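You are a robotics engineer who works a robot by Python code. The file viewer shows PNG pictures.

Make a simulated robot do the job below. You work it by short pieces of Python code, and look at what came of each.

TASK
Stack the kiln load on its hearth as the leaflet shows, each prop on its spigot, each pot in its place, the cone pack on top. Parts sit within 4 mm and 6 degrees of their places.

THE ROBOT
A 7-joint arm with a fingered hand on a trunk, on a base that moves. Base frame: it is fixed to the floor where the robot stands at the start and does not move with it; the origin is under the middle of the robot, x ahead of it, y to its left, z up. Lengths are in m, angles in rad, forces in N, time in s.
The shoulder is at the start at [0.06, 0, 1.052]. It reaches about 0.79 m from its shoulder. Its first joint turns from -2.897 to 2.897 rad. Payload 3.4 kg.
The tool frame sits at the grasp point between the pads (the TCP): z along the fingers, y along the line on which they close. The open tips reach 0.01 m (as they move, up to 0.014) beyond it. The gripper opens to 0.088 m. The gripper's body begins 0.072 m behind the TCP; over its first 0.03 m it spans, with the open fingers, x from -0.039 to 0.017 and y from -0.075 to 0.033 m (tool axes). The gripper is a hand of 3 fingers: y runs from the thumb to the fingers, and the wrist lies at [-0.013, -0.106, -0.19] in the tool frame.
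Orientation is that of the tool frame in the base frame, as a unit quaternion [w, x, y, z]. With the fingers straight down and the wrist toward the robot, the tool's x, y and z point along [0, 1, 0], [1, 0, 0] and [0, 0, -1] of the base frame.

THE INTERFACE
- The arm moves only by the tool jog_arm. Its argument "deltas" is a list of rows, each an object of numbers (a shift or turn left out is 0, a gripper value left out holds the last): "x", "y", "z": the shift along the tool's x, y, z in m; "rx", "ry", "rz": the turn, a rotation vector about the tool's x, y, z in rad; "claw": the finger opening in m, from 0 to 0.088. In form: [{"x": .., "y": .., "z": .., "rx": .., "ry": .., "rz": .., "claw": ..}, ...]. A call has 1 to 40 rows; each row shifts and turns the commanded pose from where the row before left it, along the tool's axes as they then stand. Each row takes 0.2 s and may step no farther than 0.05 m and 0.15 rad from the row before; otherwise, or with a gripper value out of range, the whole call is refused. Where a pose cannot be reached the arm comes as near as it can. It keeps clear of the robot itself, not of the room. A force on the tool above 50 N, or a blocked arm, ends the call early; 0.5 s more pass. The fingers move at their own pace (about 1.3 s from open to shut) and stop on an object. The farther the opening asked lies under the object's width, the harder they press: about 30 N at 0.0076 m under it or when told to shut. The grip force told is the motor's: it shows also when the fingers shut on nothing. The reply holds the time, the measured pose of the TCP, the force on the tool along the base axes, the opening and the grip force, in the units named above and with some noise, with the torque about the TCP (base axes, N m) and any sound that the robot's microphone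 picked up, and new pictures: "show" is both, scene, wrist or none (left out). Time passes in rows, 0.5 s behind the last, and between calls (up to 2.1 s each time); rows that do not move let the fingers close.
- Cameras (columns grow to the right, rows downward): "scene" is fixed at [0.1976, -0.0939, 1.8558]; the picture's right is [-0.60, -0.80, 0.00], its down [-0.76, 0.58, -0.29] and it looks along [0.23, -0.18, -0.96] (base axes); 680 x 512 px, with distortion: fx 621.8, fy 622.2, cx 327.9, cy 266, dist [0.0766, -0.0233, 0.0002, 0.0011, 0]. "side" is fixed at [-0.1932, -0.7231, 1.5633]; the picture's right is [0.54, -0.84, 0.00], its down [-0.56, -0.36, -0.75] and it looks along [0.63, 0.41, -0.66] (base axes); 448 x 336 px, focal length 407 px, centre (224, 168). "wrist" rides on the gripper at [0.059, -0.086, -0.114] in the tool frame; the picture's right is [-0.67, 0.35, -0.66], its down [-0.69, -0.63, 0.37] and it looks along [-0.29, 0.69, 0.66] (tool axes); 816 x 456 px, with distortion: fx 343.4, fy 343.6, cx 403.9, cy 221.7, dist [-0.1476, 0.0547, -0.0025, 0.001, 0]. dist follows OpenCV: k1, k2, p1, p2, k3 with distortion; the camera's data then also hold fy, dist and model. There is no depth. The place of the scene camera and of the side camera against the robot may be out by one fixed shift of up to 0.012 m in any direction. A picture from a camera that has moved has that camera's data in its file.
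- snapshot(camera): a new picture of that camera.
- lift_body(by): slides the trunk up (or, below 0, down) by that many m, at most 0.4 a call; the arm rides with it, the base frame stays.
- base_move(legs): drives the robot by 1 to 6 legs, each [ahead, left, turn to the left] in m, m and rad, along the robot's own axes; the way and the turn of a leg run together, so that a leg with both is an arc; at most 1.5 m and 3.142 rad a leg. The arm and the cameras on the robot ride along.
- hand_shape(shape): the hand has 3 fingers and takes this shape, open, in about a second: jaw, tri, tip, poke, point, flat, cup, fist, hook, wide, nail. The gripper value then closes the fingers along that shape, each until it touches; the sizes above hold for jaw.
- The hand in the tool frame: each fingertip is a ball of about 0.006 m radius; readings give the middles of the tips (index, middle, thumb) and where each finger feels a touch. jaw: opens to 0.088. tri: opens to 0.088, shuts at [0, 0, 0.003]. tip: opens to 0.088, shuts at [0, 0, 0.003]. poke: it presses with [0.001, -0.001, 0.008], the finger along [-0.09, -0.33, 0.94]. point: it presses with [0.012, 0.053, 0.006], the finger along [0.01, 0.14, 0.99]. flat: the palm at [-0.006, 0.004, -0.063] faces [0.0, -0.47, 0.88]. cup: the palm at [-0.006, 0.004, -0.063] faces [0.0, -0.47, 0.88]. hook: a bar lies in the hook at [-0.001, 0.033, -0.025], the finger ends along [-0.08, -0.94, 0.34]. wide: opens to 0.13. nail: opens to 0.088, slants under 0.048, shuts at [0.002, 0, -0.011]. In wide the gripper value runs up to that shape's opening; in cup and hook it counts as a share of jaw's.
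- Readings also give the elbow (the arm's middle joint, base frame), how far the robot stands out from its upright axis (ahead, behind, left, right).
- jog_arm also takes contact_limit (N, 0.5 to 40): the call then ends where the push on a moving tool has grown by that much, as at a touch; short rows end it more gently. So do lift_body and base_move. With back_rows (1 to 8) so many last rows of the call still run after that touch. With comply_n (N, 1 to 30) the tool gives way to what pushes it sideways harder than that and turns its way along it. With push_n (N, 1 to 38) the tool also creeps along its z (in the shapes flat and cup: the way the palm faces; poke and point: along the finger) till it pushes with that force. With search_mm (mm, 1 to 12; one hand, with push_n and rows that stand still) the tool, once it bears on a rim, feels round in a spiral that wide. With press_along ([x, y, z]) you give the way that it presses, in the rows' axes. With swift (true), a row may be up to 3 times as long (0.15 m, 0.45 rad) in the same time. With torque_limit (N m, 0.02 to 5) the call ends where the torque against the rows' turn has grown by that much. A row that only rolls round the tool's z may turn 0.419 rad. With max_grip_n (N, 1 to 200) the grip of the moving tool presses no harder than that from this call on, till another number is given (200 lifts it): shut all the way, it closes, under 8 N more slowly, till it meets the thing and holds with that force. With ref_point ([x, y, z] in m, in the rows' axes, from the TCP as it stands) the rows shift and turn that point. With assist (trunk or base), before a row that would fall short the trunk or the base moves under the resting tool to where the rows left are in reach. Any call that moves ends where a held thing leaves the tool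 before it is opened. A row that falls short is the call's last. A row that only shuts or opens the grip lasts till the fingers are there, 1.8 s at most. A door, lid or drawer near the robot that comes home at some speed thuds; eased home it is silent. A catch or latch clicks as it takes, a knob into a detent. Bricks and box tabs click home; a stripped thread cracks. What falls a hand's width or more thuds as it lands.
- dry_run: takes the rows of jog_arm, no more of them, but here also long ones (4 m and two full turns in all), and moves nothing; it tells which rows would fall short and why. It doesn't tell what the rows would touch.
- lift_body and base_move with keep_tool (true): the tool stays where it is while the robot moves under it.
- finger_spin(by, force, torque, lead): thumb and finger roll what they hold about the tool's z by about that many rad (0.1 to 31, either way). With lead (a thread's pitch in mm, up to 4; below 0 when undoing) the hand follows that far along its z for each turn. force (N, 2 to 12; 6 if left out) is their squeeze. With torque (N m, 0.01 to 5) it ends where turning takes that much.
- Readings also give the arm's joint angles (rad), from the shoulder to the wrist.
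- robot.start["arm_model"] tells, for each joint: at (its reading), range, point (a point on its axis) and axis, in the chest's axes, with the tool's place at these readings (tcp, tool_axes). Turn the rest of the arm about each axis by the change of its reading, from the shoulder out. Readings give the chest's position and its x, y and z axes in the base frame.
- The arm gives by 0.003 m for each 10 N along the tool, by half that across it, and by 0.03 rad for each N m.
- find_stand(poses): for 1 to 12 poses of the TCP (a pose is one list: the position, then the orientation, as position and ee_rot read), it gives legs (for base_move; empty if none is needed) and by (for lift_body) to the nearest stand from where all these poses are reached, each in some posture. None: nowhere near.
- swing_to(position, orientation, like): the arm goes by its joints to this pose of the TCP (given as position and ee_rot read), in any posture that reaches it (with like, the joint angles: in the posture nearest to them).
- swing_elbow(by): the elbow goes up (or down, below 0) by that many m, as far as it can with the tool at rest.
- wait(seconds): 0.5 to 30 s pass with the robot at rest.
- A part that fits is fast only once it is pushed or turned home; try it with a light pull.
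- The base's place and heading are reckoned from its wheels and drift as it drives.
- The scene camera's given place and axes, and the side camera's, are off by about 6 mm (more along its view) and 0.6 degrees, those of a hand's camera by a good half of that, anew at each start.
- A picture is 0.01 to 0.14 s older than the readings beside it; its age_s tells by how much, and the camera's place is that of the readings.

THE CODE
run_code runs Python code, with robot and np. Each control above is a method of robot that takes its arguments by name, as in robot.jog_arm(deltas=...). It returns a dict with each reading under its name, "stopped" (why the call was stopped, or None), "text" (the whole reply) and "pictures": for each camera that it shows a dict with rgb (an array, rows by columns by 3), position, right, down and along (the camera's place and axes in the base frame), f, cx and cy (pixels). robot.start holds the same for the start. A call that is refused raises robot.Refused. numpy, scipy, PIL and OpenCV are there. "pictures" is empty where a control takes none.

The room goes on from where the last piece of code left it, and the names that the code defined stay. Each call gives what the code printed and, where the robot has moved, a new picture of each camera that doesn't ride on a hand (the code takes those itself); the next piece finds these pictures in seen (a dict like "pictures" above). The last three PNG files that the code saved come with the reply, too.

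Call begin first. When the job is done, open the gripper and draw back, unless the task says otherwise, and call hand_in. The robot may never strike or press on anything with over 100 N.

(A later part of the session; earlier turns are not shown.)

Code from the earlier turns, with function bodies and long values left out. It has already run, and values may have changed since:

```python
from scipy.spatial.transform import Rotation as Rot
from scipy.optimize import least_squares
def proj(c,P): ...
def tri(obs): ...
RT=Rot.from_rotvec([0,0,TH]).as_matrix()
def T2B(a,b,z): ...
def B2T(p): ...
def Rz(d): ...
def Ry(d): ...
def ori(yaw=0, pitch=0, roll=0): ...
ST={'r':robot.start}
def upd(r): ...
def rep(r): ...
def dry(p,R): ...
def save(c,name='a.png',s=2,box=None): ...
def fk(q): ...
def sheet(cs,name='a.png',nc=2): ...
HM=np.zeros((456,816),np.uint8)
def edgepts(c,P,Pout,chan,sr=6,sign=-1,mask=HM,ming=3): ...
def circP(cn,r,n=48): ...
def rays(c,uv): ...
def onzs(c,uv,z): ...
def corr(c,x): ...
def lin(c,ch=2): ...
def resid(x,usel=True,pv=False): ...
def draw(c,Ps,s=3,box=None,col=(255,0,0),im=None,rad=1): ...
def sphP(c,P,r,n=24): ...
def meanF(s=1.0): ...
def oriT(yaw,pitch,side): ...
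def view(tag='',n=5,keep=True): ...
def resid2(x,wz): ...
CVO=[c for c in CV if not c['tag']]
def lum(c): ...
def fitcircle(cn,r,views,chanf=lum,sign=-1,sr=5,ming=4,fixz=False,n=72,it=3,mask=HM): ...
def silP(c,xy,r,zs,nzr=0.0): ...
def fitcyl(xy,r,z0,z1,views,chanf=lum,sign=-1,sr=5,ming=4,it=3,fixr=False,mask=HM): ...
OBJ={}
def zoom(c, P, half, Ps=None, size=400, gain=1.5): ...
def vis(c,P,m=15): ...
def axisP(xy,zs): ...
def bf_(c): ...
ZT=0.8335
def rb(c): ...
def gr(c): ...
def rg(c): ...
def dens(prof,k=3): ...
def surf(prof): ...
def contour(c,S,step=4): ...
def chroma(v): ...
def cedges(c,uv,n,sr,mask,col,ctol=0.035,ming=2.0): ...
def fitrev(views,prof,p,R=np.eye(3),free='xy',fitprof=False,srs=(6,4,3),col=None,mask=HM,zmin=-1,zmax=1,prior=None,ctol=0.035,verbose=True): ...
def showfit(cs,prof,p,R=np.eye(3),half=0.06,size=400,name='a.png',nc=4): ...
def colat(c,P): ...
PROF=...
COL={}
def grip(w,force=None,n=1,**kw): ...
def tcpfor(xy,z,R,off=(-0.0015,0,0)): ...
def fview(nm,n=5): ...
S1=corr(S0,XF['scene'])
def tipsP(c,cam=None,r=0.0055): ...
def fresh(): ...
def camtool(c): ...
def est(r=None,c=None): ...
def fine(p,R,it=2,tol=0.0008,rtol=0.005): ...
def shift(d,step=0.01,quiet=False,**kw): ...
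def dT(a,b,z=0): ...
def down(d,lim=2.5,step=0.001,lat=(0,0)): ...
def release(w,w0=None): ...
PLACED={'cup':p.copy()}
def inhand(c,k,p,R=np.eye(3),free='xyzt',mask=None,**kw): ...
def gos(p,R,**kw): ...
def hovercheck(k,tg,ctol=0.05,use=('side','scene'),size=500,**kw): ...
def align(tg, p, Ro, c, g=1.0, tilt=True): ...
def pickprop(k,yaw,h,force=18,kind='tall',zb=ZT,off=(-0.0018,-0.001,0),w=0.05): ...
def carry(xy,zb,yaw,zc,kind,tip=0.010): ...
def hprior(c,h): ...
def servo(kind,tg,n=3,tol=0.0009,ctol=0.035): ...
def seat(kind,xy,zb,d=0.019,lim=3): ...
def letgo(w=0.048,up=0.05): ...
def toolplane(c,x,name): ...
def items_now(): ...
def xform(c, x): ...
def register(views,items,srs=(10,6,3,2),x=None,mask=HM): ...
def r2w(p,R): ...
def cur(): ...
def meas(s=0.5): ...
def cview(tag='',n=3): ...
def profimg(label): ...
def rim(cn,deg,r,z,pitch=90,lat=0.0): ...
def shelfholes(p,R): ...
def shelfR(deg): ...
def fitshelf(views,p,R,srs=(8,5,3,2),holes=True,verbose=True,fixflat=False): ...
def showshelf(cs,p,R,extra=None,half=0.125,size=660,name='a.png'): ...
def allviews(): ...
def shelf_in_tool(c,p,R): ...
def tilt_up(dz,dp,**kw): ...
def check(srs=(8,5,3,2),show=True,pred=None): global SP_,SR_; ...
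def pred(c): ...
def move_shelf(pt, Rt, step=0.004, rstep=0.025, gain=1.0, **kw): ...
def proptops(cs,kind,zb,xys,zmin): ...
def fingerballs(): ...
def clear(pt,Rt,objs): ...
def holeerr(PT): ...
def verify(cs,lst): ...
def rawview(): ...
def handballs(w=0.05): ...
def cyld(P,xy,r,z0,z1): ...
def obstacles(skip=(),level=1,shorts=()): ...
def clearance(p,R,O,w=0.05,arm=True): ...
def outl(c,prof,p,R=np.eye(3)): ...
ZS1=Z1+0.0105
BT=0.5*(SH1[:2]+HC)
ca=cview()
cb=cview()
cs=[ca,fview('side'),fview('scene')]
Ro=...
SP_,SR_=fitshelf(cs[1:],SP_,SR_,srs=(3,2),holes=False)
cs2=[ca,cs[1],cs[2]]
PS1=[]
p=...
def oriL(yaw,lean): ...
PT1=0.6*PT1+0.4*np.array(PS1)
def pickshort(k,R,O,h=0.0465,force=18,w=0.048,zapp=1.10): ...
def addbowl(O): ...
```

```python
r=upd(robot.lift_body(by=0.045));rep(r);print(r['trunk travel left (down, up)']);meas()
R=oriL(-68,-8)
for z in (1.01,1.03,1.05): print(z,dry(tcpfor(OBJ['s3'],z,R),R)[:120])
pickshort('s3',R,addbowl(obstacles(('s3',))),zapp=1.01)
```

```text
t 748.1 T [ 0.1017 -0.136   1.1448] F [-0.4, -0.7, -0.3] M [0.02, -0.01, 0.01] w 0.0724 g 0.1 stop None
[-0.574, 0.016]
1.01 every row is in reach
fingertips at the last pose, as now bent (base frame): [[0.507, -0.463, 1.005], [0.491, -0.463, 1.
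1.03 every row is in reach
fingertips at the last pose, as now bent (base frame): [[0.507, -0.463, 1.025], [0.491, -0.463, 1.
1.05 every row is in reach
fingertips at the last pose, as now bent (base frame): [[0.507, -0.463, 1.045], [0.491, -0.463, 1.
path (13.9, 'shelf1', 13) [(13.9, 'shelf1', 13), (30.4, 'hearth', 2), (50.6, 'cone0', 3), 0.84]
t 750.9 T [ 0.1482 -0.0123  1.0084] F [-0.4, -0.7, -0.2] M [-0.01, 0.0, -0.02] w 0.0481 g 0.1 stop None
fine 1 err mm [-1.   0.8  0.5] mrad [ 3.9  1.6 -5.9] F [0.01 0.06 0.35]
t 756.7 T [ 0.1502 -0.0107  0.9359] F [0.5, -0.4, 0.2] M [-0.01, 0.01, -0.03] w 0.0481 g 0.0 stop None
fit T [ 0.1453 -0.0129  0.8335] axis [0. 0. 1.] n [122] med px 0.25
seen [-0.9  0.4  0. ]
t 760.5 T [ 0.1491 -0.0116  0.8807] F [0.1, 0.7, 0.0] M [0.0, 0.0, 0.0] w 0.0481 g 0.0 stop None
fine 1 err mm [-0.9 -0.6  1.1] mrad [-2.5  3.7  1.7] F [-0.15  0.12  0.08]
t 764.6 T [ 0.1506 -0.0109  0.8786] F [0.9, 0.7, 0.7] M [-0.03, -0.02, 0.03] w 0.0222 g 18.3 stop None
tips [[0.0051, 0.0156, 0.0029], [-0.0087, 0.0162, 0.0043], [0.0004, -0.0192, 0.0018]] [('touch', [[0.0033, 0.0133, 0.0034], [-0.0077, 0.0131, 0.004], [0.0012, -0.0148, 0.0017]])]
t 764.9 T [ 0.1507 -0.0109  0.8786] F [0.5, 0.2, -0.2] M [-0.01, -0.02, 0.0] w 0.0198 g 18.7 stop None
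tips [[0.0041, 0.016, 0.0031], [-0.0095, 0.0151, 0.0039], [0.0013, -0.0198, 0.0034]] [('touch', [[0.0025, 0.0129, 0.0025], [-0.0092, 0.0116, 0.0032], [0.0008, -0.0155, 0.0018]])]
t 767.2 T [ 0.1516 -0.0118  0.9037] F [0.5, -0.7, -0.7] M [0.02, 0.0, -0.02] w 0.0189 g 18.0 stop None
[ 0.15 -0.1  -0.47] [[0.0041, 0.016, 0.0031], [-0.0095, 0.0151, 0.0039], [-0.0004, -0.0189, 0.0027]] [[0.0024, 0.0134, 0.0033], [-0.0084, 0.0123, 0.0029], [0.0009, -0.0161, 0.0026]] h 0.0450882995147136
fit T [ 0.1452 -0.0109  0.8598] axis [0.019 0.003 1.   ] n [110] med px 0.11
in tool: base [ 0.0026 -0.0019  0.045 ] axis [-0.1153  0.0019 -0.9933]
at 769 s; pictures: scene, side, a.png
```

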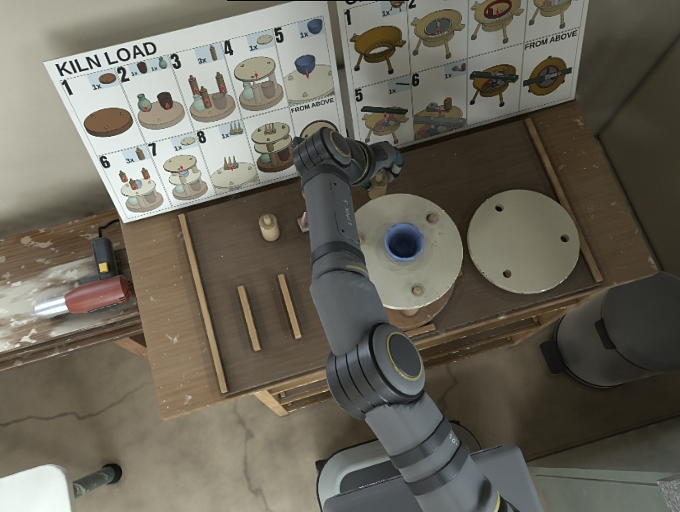

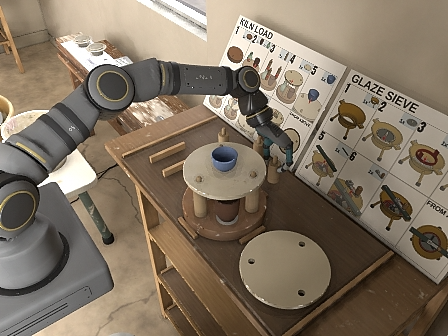

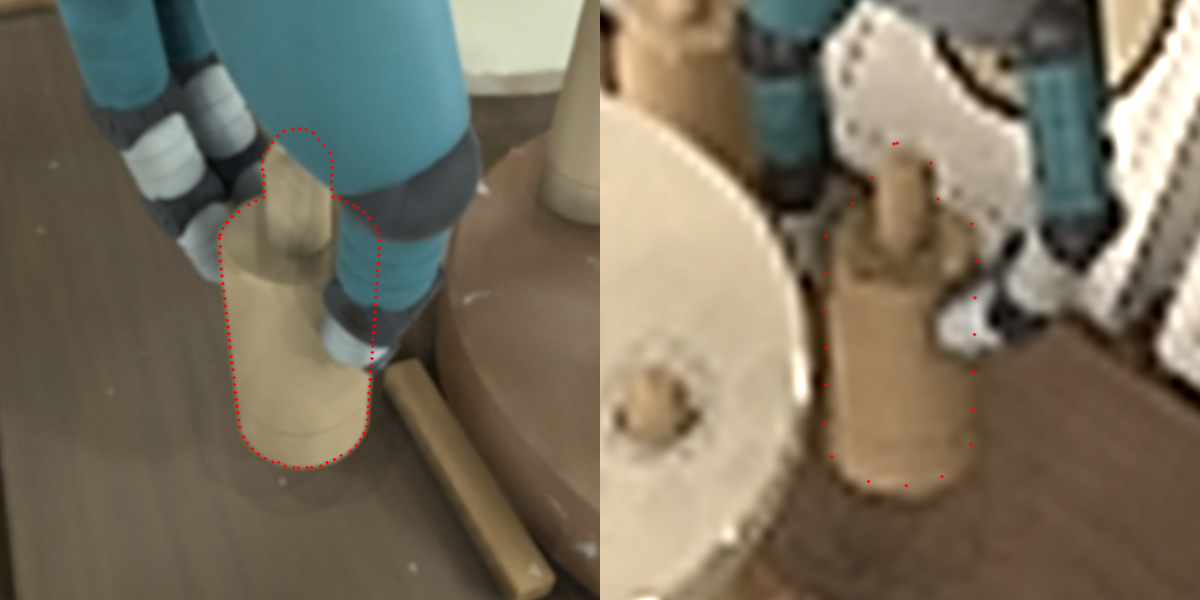

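```python
def carry2(xy,zb,yaw,zc,O,via=None,tip=0.0105):
    p,R=cur();gos(np.r_[p[:2],zc if via is None else via],R,step=0.012,contact_limit=4)
    R=ori(yaw,0);R=Rot.align_vectors([[0,0,1]],[R@ST['ax']])[0].as_matrix()@R
    tg=np.r_[xy,zb+tip+0.004];loc=ST['loc']
    print('clear at seat',clearance(np.r_[xy,zb]-R@loc,R,O,0.048))
    gos(np.r_[(tg-R@loc)[:2],zc],R,step=0.015,rstep=0.07)
    fine(np.r_[(tg-R@loc)[:2],zc],R,it=1,tol=0.0015)
    if zc>(tg-R@loc)[2]+0.025:
        r=gos(tg+[0,0,0.012]-R@loc,R,step=0.01,contact_limit=3)
        if r['stopped']: raise RuntimeError('touch')
    r=gos(tg-R@loc,R,step=0.004,contact_limit=2.5)
    if r['stopped']: raise RuntimeError('touch')
    meas(1);return tg
def noshelf(O,i): return {k:v for k,v in O.items() if k not in ('sp%d'%i,)}
tg=carry2(PT1[2],ZS1,5,1.05,noshelf(addbowl(obstacles(('s3',))),2))
e,p,Ro,cs=servo('short',tg,tol=0.001)
```

```text
t 775.5 T [ 0.1521 -0.0114  1.05  ] F [-0.1, -0.1, -0.7] M [0.01, 0.01, 0.0] w 0.0191 g 17.7 stop None
clear at seat [(25.0, 'bowl', 2), (35.5, 'shelf1', 0), (87.6, 'sp0', 3), 0.61]
t 781.1 T [ 0.0402 -0.0547  1.0509] F [0.4, -0.3, -0.3] M [-0.03, -0.02, -0.01] w 0.0201 g 17.6 stop None
fine 0 err mm [-0.2  1.  -0.8] mrad [-2.8  1.3 -2.4] F [ 0.56 -0.04 -0.73]
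t 783.1 T [ 0.0403 -0.0524  1.0376] F [-0.4, 0.0, -0.9] M [0.02, 0.02, 0.01] w 0.0201 g 18.3 stop None
t 784.8 T [ 0.039  -0.0531  1.0254] F [0.6, -0.7, -0.4] M [0.03, -0.01, 0.02] w 0.0204 g 18.0 stop None
fit T [ 0.0377 -0.0563  0.9814] axis [-0.036 -0.003  0.999] n [107] med px 0.22
in tool: base [ 0.0039 -0.002   0.0437] axis [-0.1153 -0.0334 -0.9928]
err mm [0.7 1.6 1.7] tilt 2.1
fit T [ 0.0355 -0.0585  0.9787] axis [ 0.021 -0.011  1.   ] n [107] med px 0.28
in tool: base [ 0.0037 -0.0022  0.044 ] axis [-0.1237 -0.013  -0.9922]
err mm [-1.5 -0.6 -1. ] tilt 1.4
fit T [ 0.0365 -0.0591  0.9793] axis [0.007 0.004 1.   ] n [108] med px 0.28
in tool: base [ 0.003  -0.0024  0.0439] axis [-0.1235 -0.0112 -0.9923]
err mm [-0.5 -1.2 -0.4] tilt 0.5
fit T [ 0.0373 -0.0582  0.9795] axis [ 0.019 -0.001  1.   ] n [111] med px 0.34
in tool: base [ 0.0028 -0.0019  0.045 ] axis [-0.1323  0.0018 -0.9912]
err mm [ 0.3 -0.3 -0.2] tilt 1.1
at 792 s; pictures: scene, side, a.png
```

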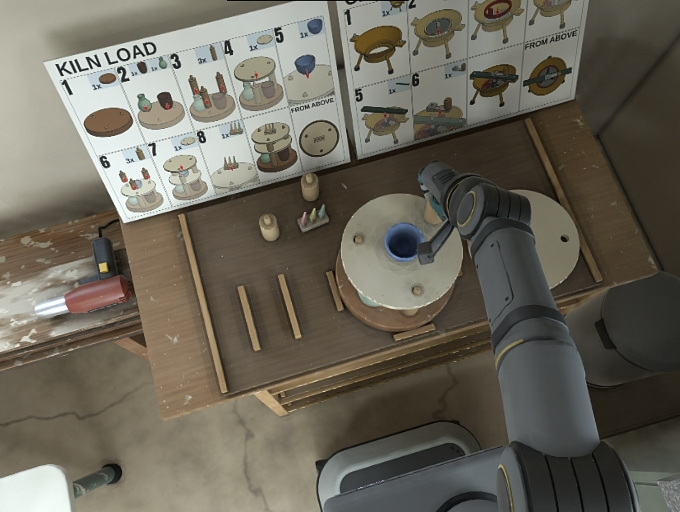

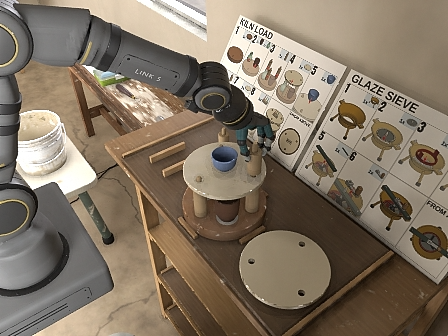

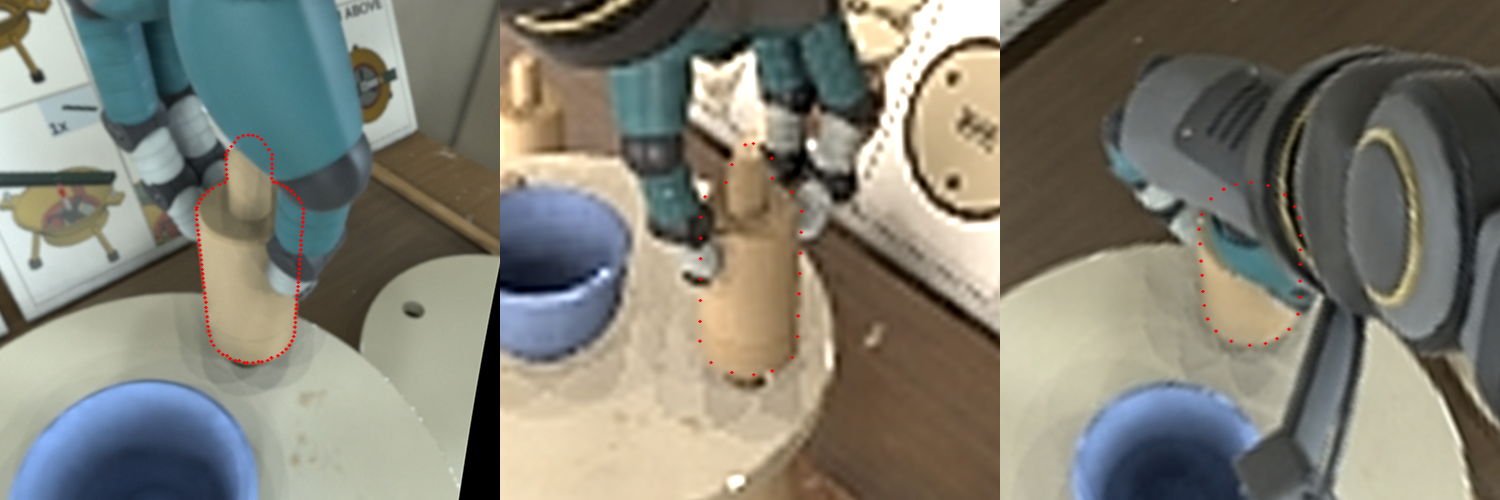

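```python
def seat2(xy,zb=ZS1):
    p,Ro=seat('short',xy,zb,d=0.018)
    if abs(p[2]-zb)>0.0025: print('NOT DOWN');return False
    down(0.002,3,step=0.0007)
    letgo(0.048,0.05);return True
ok=seat2(PT1[2])
if ok:
    O=addbowl(obstacles(('s3','s2'),1,(2,)))
    for yaw in (-75,-60,-50,45): print(yaw,clearance(np.r_[OBJ['s2'],0.88],ori(yaw,0),O,0.046))
    O=addbowl(obstacles(('s3','s1'),1,(2,)))
    for yaw in (-15,0,15): print('s1',yaw,clearance(np.r_[OBJ['s1'],0.88],ori(yaw,0),O,0.046))
```

```text
t 794.9 T [ 0.0417 -0.0541  1.0103] F [-0.2, -1.7, 0.6] M [-0.01, -0.03, -0.03] w 0.0193 g 18.3 stop stopped in row 12: the force on the tool changed by as much as was asked; the commanded pose now lies on the row's line, as far along as the tool got
after [ 0.0404 -0.0549  1.0102] F [-0.23 -0.36  0.83]
fit T [ 0.0405 -0.0579  0.9653] axis [-0.024  0.012  1.   ] n [106] med px 0.3
in tool: base [0.0025 0.0004 0.0452] axis [-0.1141 -0.0417 -0.9926]
seat err mm [3.6 0.  0.1] tcp-h -0.0
t 796.9 T [ 0.0418 -0.0544  1.0102] F [0.0, -0.8, 2.0] M [0.01, 0.0, -0.02] w 0.0193 g 18.3 stop None
after [ 0.0406 -0.0549  1.01  ] F [-0.61  0.02  3.01]
t 799.5 T [ 0.0417 -0.0538  1.0089] F [-0.6, 0.1, 0.3] M [-0.02, -0.01, -0.01] w 0.0464 g 0.0 stop None
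[[0.0051, 0.029, 0.0043], [-0.0098, 0.0288, 0.0038], [-0.0002, -0.0307, 0.0026]] None
t 802.5 T [ 0.0409 -0.0535  1.0594] F [-0.1, 0.7, -0.2] M [0.0, 0.03, 0.01] w 0.0468 g 0.1 stop None
-75 no ik
-60 [(11.3, 'cone2', 3), (16.3, 'cone1', 3), (26.4, 'cone0', 3), 0.56]
-50 [(6.2, 'cone2', 3), (10.2, 'cone1', 3), (20.5, 'cone0', 3), 0.81]
45 [(11.1, 'cone0', 3), (15.9, 'shelf1', 16), (22.9, 'cone1', 3), 0.86]
s1 -15 [(30.4, 'cone2', 7), (43.9, 'cone1', 7), (46.9, 's2', 9), 1.13]
s1 0 [(38.3, 'cone2', 1), (52.9, 'cone1', 1), (55.6, 's2', 9), 1.11]
s1 15 [(41.4, 'cone2', 2), (50.9, 'shelf1', 14), (55.4, 'cone1', 3), 1.11]
at 803 s; pictures: scene, side, a.png
```

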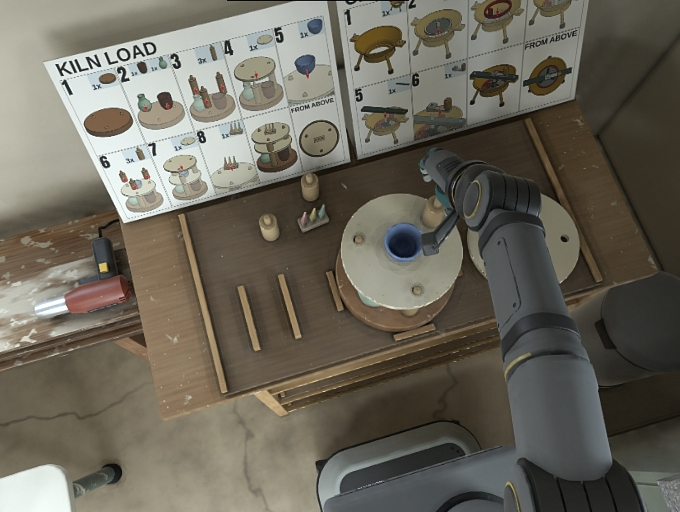

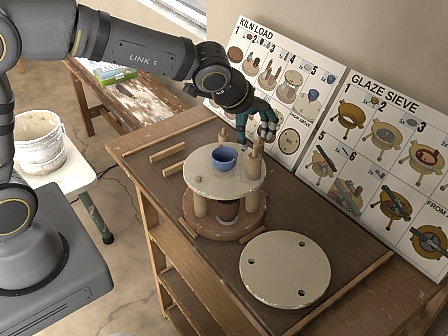

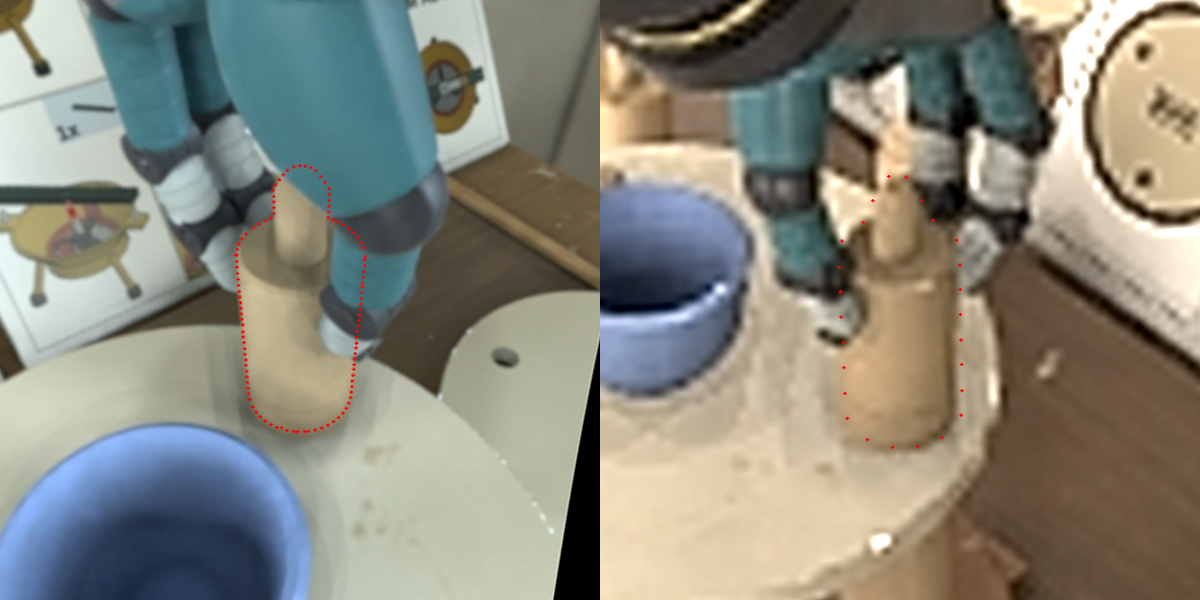

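```python
gos(T2B(0.06,-0.04,1.10),ori(0,0));ca=cview()
gos(T2B(0.12,0.18,1.08),ori(-30,0))
Ob=addbowl(obstacles((),1,(2,)));CVW=[]
for a,b,z,yaw,pit in [(0.15,0.12,0.96,-40,0),(0.17,0.10,0.955,-10,-10),(0.12,0.13,0.965,-60,0)]:
    R=ori(yaw,pit);cl=clearance(T2B(a,b,z),R,Ob,0.048);print(cl)
    if cl!='no ik' and cl[0][0]>12: gos(T2B(a,b,z),R,step=0.02);CVW.append(cview())
cs=[ca,fview('side'),fview('scene')]
p,Ro,_=fitrev(cs,PROF['short'],np.r_[PT1[2],ZS1],free='xyt',col=None,srs=(4,3,2));print('err mm',RT.T@(p-np.r_[PT1[2],ZS1])*1000)
PC0=T2B(0.138,0.103,0.855)
fresh();sheet([zoom(c,PC0,0.05,None,500,1.5) for c in CVW+[CVO[8],CVO[11],S1]],'a.png',3)
```

```text
t 804.0 T [ 0.0627 -0.0369  1.1002] F [0.0, 0.2, 0.4] M [0.0, -0.01, 0.0] w 0.0469 g 0.0 stop None
t 807.6 T [0.1205 0.1812 1.0793] F [-0.1, -0.7, -1.5] M [-0.02, -0.02, 0.04] w 0.0469 g 0.0 stop None
[(42.8, 's2t', 0), (56.4, 's1t', 2), (59.3, 'cone2', 2), 1.17]
t 810.2 T [0.1491 0.1211 0.9602] F [-0.4, -0.4, 0.4] M [0.01, -0.02, -0.03] w 0.0469 g 0.0 stop None
[(32.2, 's2t', 0), (52.8, 's2', 0), (59.3, 'cone0', 2), 1.04]
t 813.0 T [0.1725 0.1017 0.9558] F [-0.7, -0.7, 0.4] M [0.01, 0.01, -0.01] w 0.0469 g 0.1 stop None
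[(55.4, 'shelf1', 7), (58.3, 's1t', 2), (63.0, 's2t', 0), 0.99]
t 816.3 T [0.1223 0.1312 0.9648] F [0.3, 0.3, -0.5] M [0.02, -0.02, -0.01] w 0.0469 g 0.0 stop None
fit T [ 0.0372 -0.0582  0.9652] axis [ 0.026 -0.002  1.   ] n [78, 39, 42] med px 0.41
err mm [ 0.2083 -0.3187  0.    ]
at 817 s; pictures: scene, side, a.png
```

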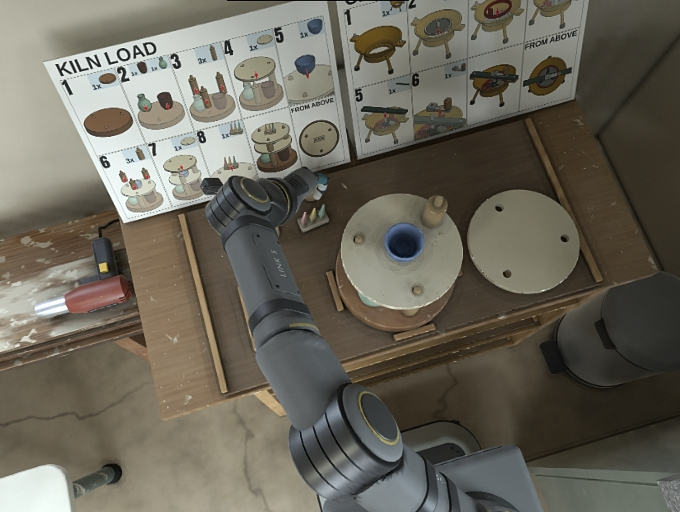

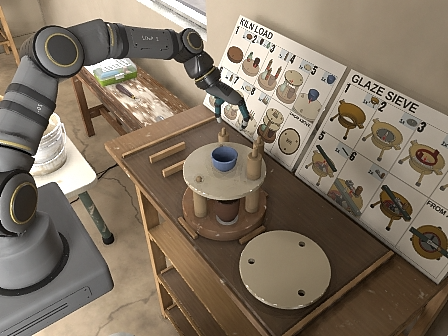

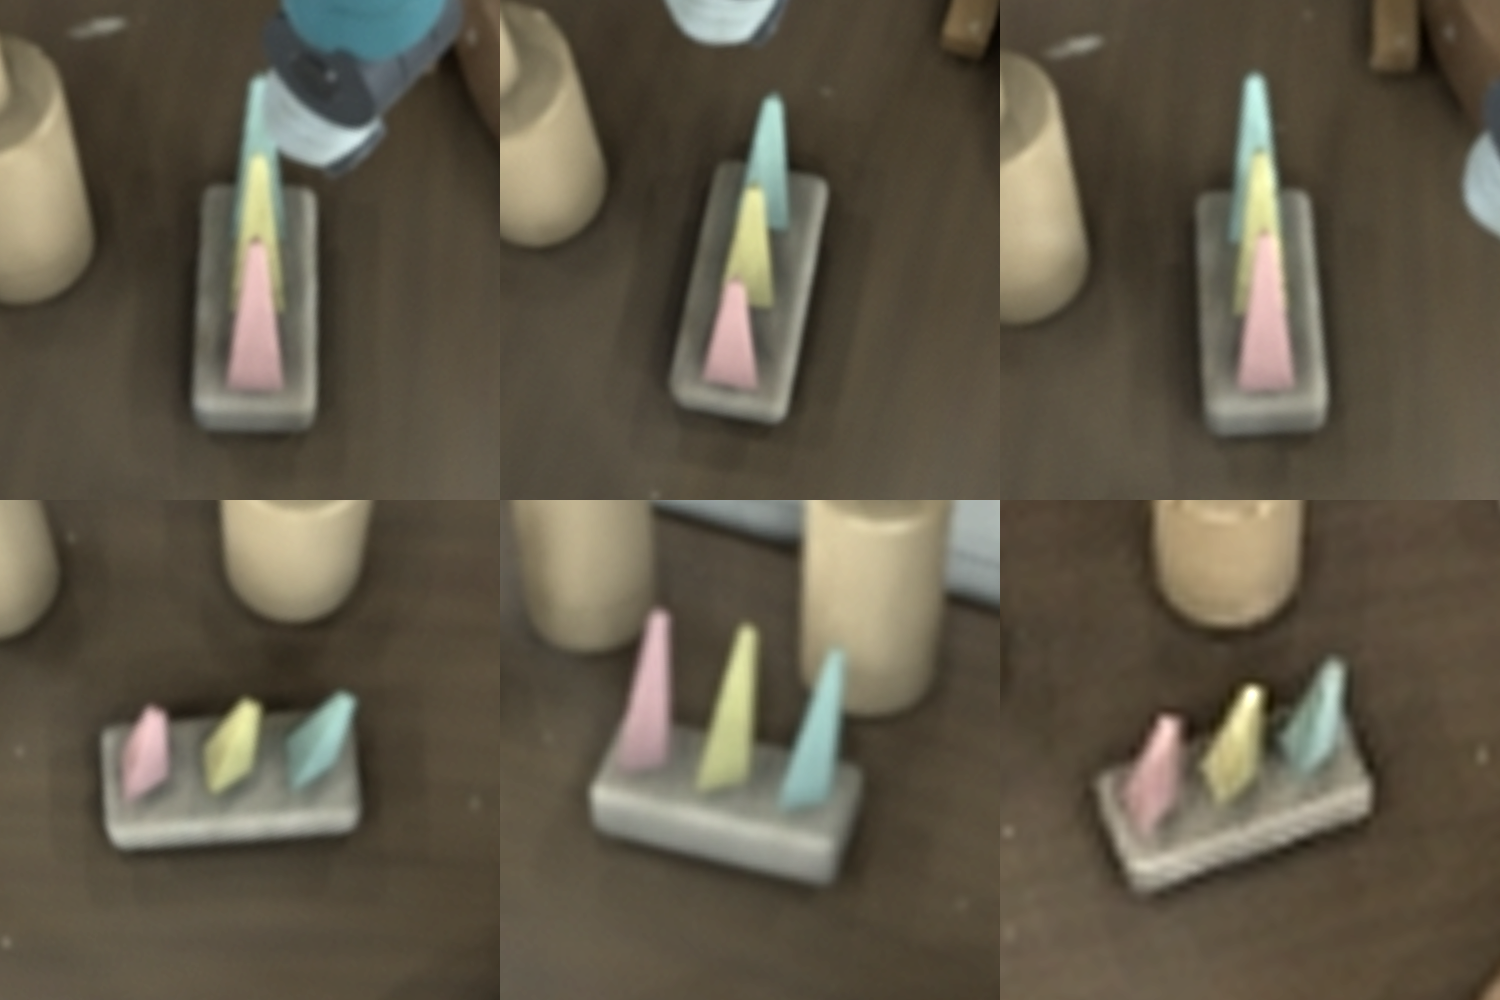

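```python
def boxpts(dim,n=14,rr=0.0012):
    L,W,H=dim;P=[];E=[]
    for ax in range(3):
        o=[i for i in range(3) if i!=ax]
        for s1 in (-1,1):
            for s2 in (-1,1):
                for t in np.linspace(-0.85,0.85,n if ax==0 else (8 if ax==1 else 4)):
                    v=np.zeros(3);v[ax]=t;v[o[0]]=s1;v[o[1]]=s2;P.append(v);n1=np.zeros(3);n1[o[0]]=s1;n2=np.zeros(3);n2[o[1]]=s2;d=np.zeros(3);d[ax]=1;E.append((n1,n2,d))
    return np.array(P),np.array(E)
BU,BE=boxpts((1,1,1))
def boxL(dim): return BU*np.array(dim)/2+[0,0,dim[2]/2]
def boxsil(c,p,R,dim):
    P=boxL(dim)@R.T+p;v=c['position']-P;m=((BE[:,0]@R.T*v).sum(1)>0)!=((BE[:,1]@R.T*v).sum(1)>0)
    uv=proj(c,P);t=proj(c,P+BE[:,2]@R.T*0.001)-uv;n=np.c_[-t[:,1],t[:,0]];n/=np.linalg.norm(n,axis=1)[:,None]
    s=np.sign(((uv-proj(c,p+R[:,2]*dim[2]/2))*n).sum(1));return m,uv,n*s[:,None],P
def fitbox(views,p,R,dim,free='xyw',fitdim=False,srs=(8,5,3,2),mask=None,ctol=0.03,prior=None):
    p=np.array(p,float);R=R.copy();dim=np.array(dim,float)
    for sr in srs:
        obs=[]
        for c in views:
            wr=c['rgb'].shape[1]==816
            m,uv,n,_=boxsil(c,p,R,dim);ok,e=cedges(c,uv,n,sr if wr else sr*0.5+0.5,mask,None,ming=2.5)
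            ii=np.clip((e-2.0*n).round().astype(int),0,np.array(c['rgb'].shape[1::-1])-1);ch=chroma(c['rgb'][ii[:,1],ii[:,0]].astype(float))
            if wr: ok&=(np.abs(ch[:,0]-ch[:,1])<0.022)&(ch[:,1]-ch[:,2]<0.065)&(ch[:,1]-ch[:,2]>0)
            ok&=m;obs.append((c,ok,n[ok],e[ok]))
        def un(y):
            rv=np.array([y[3],y[4],0])*('t' in free)+np.array([0,0,y[5]])
            return p+y[:3]*[1,1,'z' in free],Rot.from_rotvec(rv).as_matrix()@R,dim+y[6:9]*fitdim
        def f(y):
            pp,RR,dd=un(y);P=boxL(dd)@RR.T+pp
            return np.concatenate([((proj(c,P[ok])-e)*n).sum(1) for c,ok,n,e in obs if ok.any()]+[y*[30,30,30,3,3,3,50,50,50]]+([prior(pp,RR)] if prior else []))
        o=least_squares(f,np.zeros(9),loss='cauchy',f_scale=0.6,x_scale=[.001]*3+[.01]*3+[.001]*3);p,R,dim=un(o.x)
    d=RT.T@R[:,0];print('box T',B2T(p),'yaw',round(np.degrees(np.arctan2(d[0],-d[1])),1),'axis',(RT.T@R[:,2]).round(3),'dim',dim,[int(x[1].sum()) for x in obs],round(float(np.median(np.abs(o.fun))),2));return p,R,dim
def coneR(yaw): return RT@Rz(-90+yaw)   # x toward the blue cone (right), yaw>0 turns left
def showbox(cs,p,R,dim,half=0.05,size=500,extra=None,name='a.png',nc=3):
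    ims=[]
    for c in cs:
        m,_,_,P=boxsil(c,p,R,dim);ims.append(zoom(c,p+R[:,2]*0.02,half,[(P[m],(255,0,0))]+([(extra,(0,0,255))] if extra is not None else []),size,1.3))
    sheet(ims,name,min(nc,len(ims)))
def zpix(c,P,half,size,u,v):
    d=P-c['position'];d/=np.linalg.norm(d);ex=np.cross(d,[0,0,1.]);ex/=np.linalg.norm(ex);ey=np.cross(d,ex);res=2*half/size
    return (c,*proj(c,P-half*ex-half*ey+u*res*ex+v*res*ey)[0])
vs=CVW+[CVO[8],CVO[11],S1]
tipsC=[]
for px in ([(256,240),(236,281),(264,233),(153,208),(159,112),(168,218)],[(260,155),(254,187),(259,151),(249,202),(248,127),(252,188)],[(260,80),(273,97),(255,76),(345,196),(337,151),(335,161)]):
    P,e=tri([zpix(c,PC0,0.05,500,*q) for c,q in zip(vs,px)]);tipsC.append(P);print(B2T(P),e)
CP,CRr,CD=fitbox(vs[:5],np.r_[(tipsC[1]+dT(0,0.005))[:2],ZT],coneR(8),(0.05,0.022,0.012),fitdim=True,srs=(8,6,4,3,2))
TIPL=(np.array(tipsC)-CP)@CRr;print(TIPL)
fresh();showbox(vs,CP,CRr,CD,extra=np.array(tipsC))
```

```text
[0.1347 0.12   0.8895] [0.0003, 0.0006, 0.0005, 0.0005, 0.0001, 0.0001]
[0.1368 0.103  0.89  ] [0.0006, 0.0007, 0.0007, 0.0002, 0.0003, 0.0002]
[0.139  0.0859 0.8892] [0.0005, 0.001, 0.0007, 0.0004, 0.0002, 0.0002]
box T [0.1361 0.1074 0.8335] yaw 7.6 axis [0. 0. 1.] dim [0.0502 0.0239 0.014 ] [47, 49, 47, 40, 35] 0.37
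[[-0.0127  0.0002  0.056 ]
 [ 0.0044  0.0001  0.0565]
 [ 0.0217 -0.      0.0557]]
at 817 s; pictures: a.png
```

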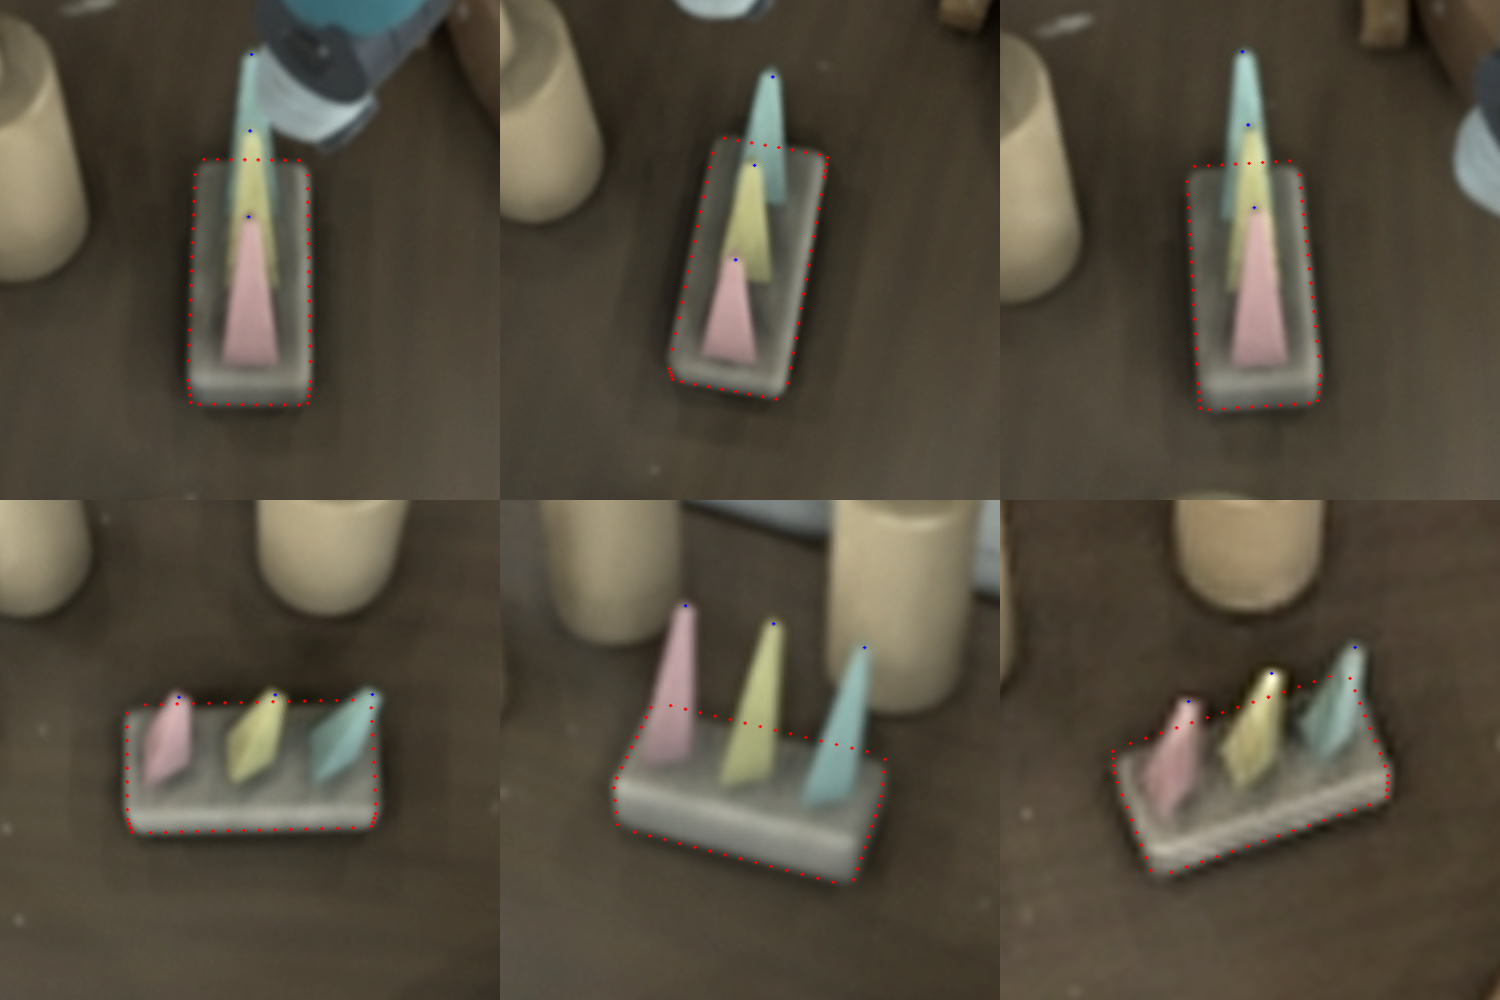

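```python
_obst=obstacles
def obstacles(skip=(),level=1,shorts=()):
    O=_obst(tuple(skip)+('cone',),level,shorts)
    if 'cone' not in skip:
        for j in range(3):
            O['cb%d'%j]=(CP+CRr[:,0]*(j-1)*0.015,0.014,ZT,ZT+0.014)
            O['cm%d'%j]=(CP+CRr[:,0]*((j-1)*0.017+0.001),0.006,ZT,ZT+0.035)
            O['ct%d'%j]=(tipsC[j],0.0035,ZT,ZT+0.057)
    return O
O2=obstacles(('s1','s2','s3','cone'),2,(0,1,2))
for lean in (-10,-15,-20,-25):
    print('cone',lean,clearance(np.r_[CP[:2],ZT+0.012],oriL(7.6,lean),O2,0.04))
O=addbowl(obstacles(('s3','s2','s1'),1,(2,0)))
for yaw in (-55,-45,-30,-15,0): print('s2',yaw,clearance(np.r_[OBJ['s2'],0.88],ori(yaw,0),O,0.046))
```

```text
cone -10 [(-32.7, 'shelf2', 15), (-13.2, 'sh1', 15), (-7.5, 'shs1', 15), 1.04]
cone -15 [(-17.9, 'shelf2', 15), (1.6, 'sh1', 15), (4.3, 'shelf1', 14), 1.05]
cone -20 [(-2.6, 'shelf2', 15), (12.5, 'shelf1', 14), (16.8, 'sh1', 15), 1.06]
cone -25 [(12.6, 'shelf2', 15), (21.3, 'shelf1', 14), (30.9, 'sh1', 14), 1.07]
s2 -55 [(22.8, 'ct0', 3), (26.7, 'cm0', 2), (26.9, 'cm1', 2), 0.7]
s2 -45 [(17.8, 'ct0', 3), (21.2, 'ct1', 3), (22.4, 'cm1', 2), 0.89]
s2 -30 [(12.7, 'ct1', 3), (12.9, 'ct0', 3), (16.8, 'cm1', 2), 1.01]
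s2 -15 [(6.8, 'ct1', 3), (13.3, 'ct0', 3), (13.8, 'cm1', 2), 1.07]
s2 0 [(6.6, 'ct1', 3), (6.7, 'ct2', 3), (11.8, 'cm2', 2), 1.1]
at 817 s; pictures: none, as the robot has not moved
```

```python
gos(T2B(0.13,0.18,0.99),ori(-30,0))
pickshort('s1',ori(-10,0),addbowl(obstacles(('s3','s1'),1,(2,))),zapp=0.98)
O=noshelf(addbowl(obstacles(('s3','s1'),1,(2,))),0)
p,R=cur();gos(np.r_[p[:2],1.07],R,step=0.015)
gos(T2B(-0.04,0.12,1.07),ori(-30,0),step=0.02)
tg=carry2(PT1[0],ZS1,-55,1.07,O)
e,p,Ro,cs=servo('short',tg,tol=0.001)
```

```text
t 819.4 T [0.1302 0.1799 0.9904] F [0.0, -0.5, -0.3] M [-0.04, 0.0, 0.02] w 0.0469 g 0.1 stop None
path (46.3, 'cm0', 1) [(46.3, 'cm0', 1), (47.2, 'cb0', 1), (50.5, 's2', 9), 1.15]
t 821.6 T [0.1387 0.1883 0.9798] F [0.4, 0.1, 0.4] M [-0.01, 0.0, 0.01] w 0.0469 g 0.1 stop None
fine 1 err mm [-1.4  0.2  0. ] mrad [ 0.3  2.6 -0.4] F [-0.36 -0.02  0.14]
t 826.2 T [0.1352 0.1881 0.9349] F [0.3, 0.1, -0.3] M [-0.03, -0.04, -0.02] w 0.0469 g 0.1 stop None
fit T [0.1365 0.1842 0.8335] axis [0. 0. 1.] n [114] med px 0.24
seen [-0.1 -0.2  0. ]
t 830.0 T [0.141  0.185  0.8811] F [-0.2, 0.2, 0.7] M [0.01, -0.03, 0.0] w 0.0469 g 0.1 stop None
fine 1 err mm [-0.5 -0.9  0.3] mrad [-0.7  2.7  1.9] F [ 0.06 -0.12  0.27]
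t 833.8 T [0.1404 0.1892 0.8794] F [0.3, 0.0, -0.5] M [-0.03, 0.03, -0.01] w 0.0215 g 13.4 stop None
tips [[0.0057, 0.0153, 0.0032], [-0.0092, 0.0153, 0.0037], [0.0004, -0.0194, 0.0031]] [('touch', [[0.0032, 0.0119, 0.0022], [-0.0076, 0.0128, 0.0032], [-0.0006, -0.0151, 0.0021]])]
t 834.1 T [0.1405 0.1892 0.8795] F [0.5, -0.5, -0.7] M [-0.01, -0.01, 0.01] w 0.0213 g 12.4 stop None
tips [[0.0057, 0.0153, 0.0032], [-0.0103, 0.0159, 0.0038], [0.0004, -0.0194, 0.0031]] [('touch', [[0.0033, 0.0113, 0.0029], [-0.0095, 0.0123, 0.004], [-0.0007, -0.0162, 0.004]])]
t 836.5 T [0.1399 0.1895 0.9054] F [-0.5, 0.9, -0.4] M [0.01, 0.04, 0.04] w 0.0193 g 18.2 stop None
[ 0.15 -0.07 -0.65] [[0.0057, 0.0153, 0.0032], [-0.0089, 0.0168, 0.0044], [0.0, -0.0188, 0.0018]] [[0.0032, 0.0116, 0.0024], [-0.0083, 0.0131, 0.0036], [-0.0011, -0.0155, 0.0024]] h 0.04598744763015888
fit T [0.1356 0.1843 0.8608] axis [-0.005 -0.022  1.   ] n [103] med px 0.11
in tool: base [-0.0025 -0.0027  0.0448] axis [-0.0211  0.0016 -0.9998]
t 841.3 T [0.1394 0.1902 1.0719] F [0.0, 0.2, 0.1] M [0.02, -0.01, 0.0] w 0.0193 g 18.6 stop None
t 844.4 T [-0.0375  0.1182  1.0694] F [0.5, -0.1, -0.1] M [0.02, -0.03, 0.01] w 0.0194 g 17.7 stop None
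t 845.2 T [-0.038   0.1184  1.0693] F [1.3, -0.2, -0.6] M [0.0, -0.03, 0.01] w 0.0194 g 18.1 stop None
clear at seat [(13.0, 'bowl', 0), (35.7, 'shelf1', 0), (54.6, 'sh2', 8), 0.33]
t 847.9 T [-0.0593  0.0021  1.0704] F [0.5, 0.7, -0.7] M [0.0, 0.02, -0.01] w 0.0194 g 18.4 stop None
fine 0 err mm [0.4 0.8 0.6] mrad [-2.7 -0.8 -2.3] F [-0.28 -0.16 -0.69]
t 851.2 T [-0.0599  0.0024  1.0383] F [-0.8, 0.0, -1.2] M [-0.05, -0.03, 0.01] w 0.0194 g 17.9 stop None
t 853.1 T [-0.0577  0.0022  1.026 ] F [0.7, -0.5, -1.3] M [-0.03, 0.01, 0.0] w 0.0194 g 18.1 stop None
fit T [-0.064   0.0016  0.978 ] axis [-0.002 -0.011  1.   ] n [100] med px 0.23
in tool: base [-0.0033 -0.0021  0.0459] axis [-0.0295  0.0081 -0.9995]
err mm [ 0.4 -0.2 -1.7] tilt 0.6
at 855 s; pictures: scene, side, a.png
```

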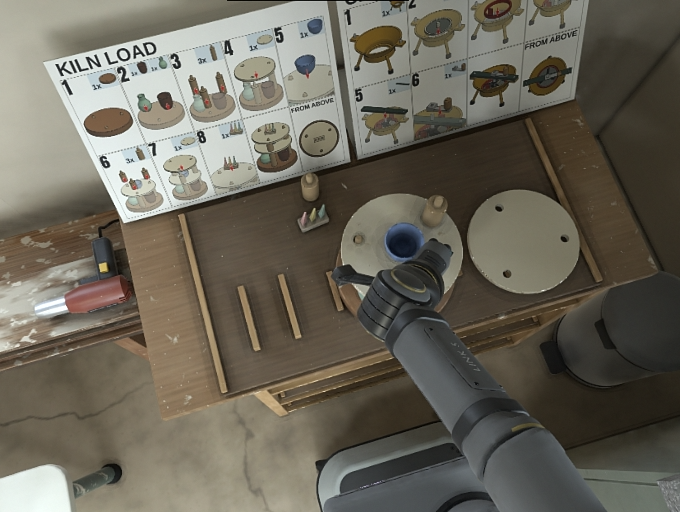

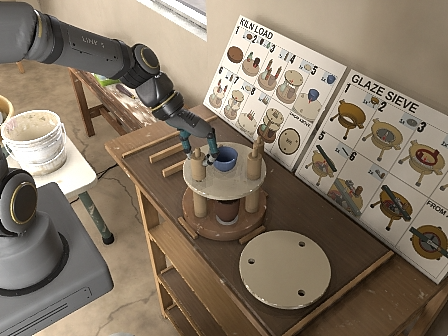

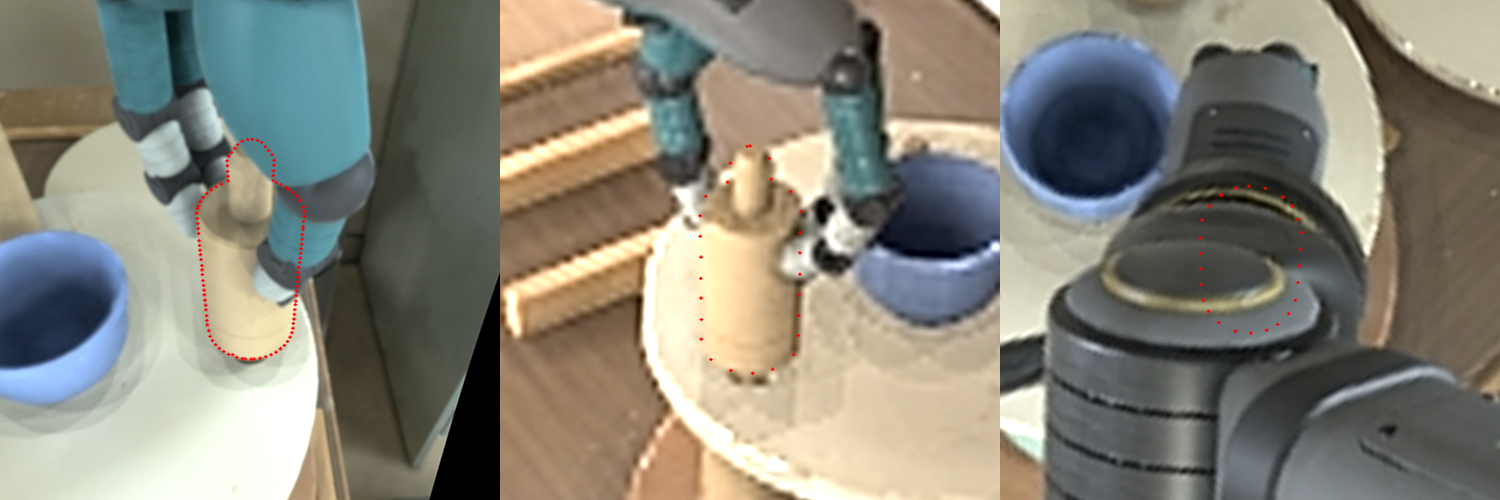

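```python
import inspect
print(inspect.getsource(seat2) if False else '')
ok=seat2(PT1[0]); print(ok); print(cur())
```

```text
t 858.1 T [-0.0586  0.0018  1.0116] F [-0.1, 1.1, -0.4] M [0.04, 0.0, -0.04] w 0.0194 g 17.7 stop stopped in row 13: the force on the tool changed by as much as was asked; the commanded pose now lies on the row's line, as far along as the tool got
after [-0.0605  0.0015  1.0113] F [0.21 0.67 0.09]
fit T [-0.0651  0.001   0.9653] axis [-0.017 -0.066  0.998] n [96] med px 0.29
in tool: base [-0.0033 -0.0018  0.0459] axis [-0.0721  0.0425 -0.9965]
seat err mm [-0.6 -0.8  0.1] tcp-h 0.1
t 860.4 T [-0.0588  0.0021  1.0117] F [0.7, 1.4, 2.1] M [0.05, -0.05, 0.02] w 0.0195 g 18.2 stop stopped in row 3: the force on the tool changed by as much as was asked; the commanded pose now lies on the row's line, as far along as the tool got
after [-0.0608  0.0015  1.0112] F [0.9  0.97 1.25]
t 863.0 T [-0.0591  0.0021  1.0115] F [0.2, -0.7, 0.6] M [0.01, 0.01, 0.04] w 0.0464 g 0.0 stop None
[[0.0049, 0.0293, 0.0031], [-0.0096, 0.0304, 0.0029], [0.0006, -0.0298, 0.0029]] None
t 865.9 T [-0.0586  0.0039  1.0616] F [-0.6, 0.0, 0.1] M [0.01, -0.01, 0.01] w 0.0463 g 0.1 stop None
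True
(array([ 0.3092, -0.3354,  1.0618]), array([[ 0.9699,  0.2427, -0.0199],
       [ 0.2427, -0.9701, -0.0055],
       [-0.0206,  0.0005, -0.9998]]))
at 866 s; pictures: scene, side, a.png
```

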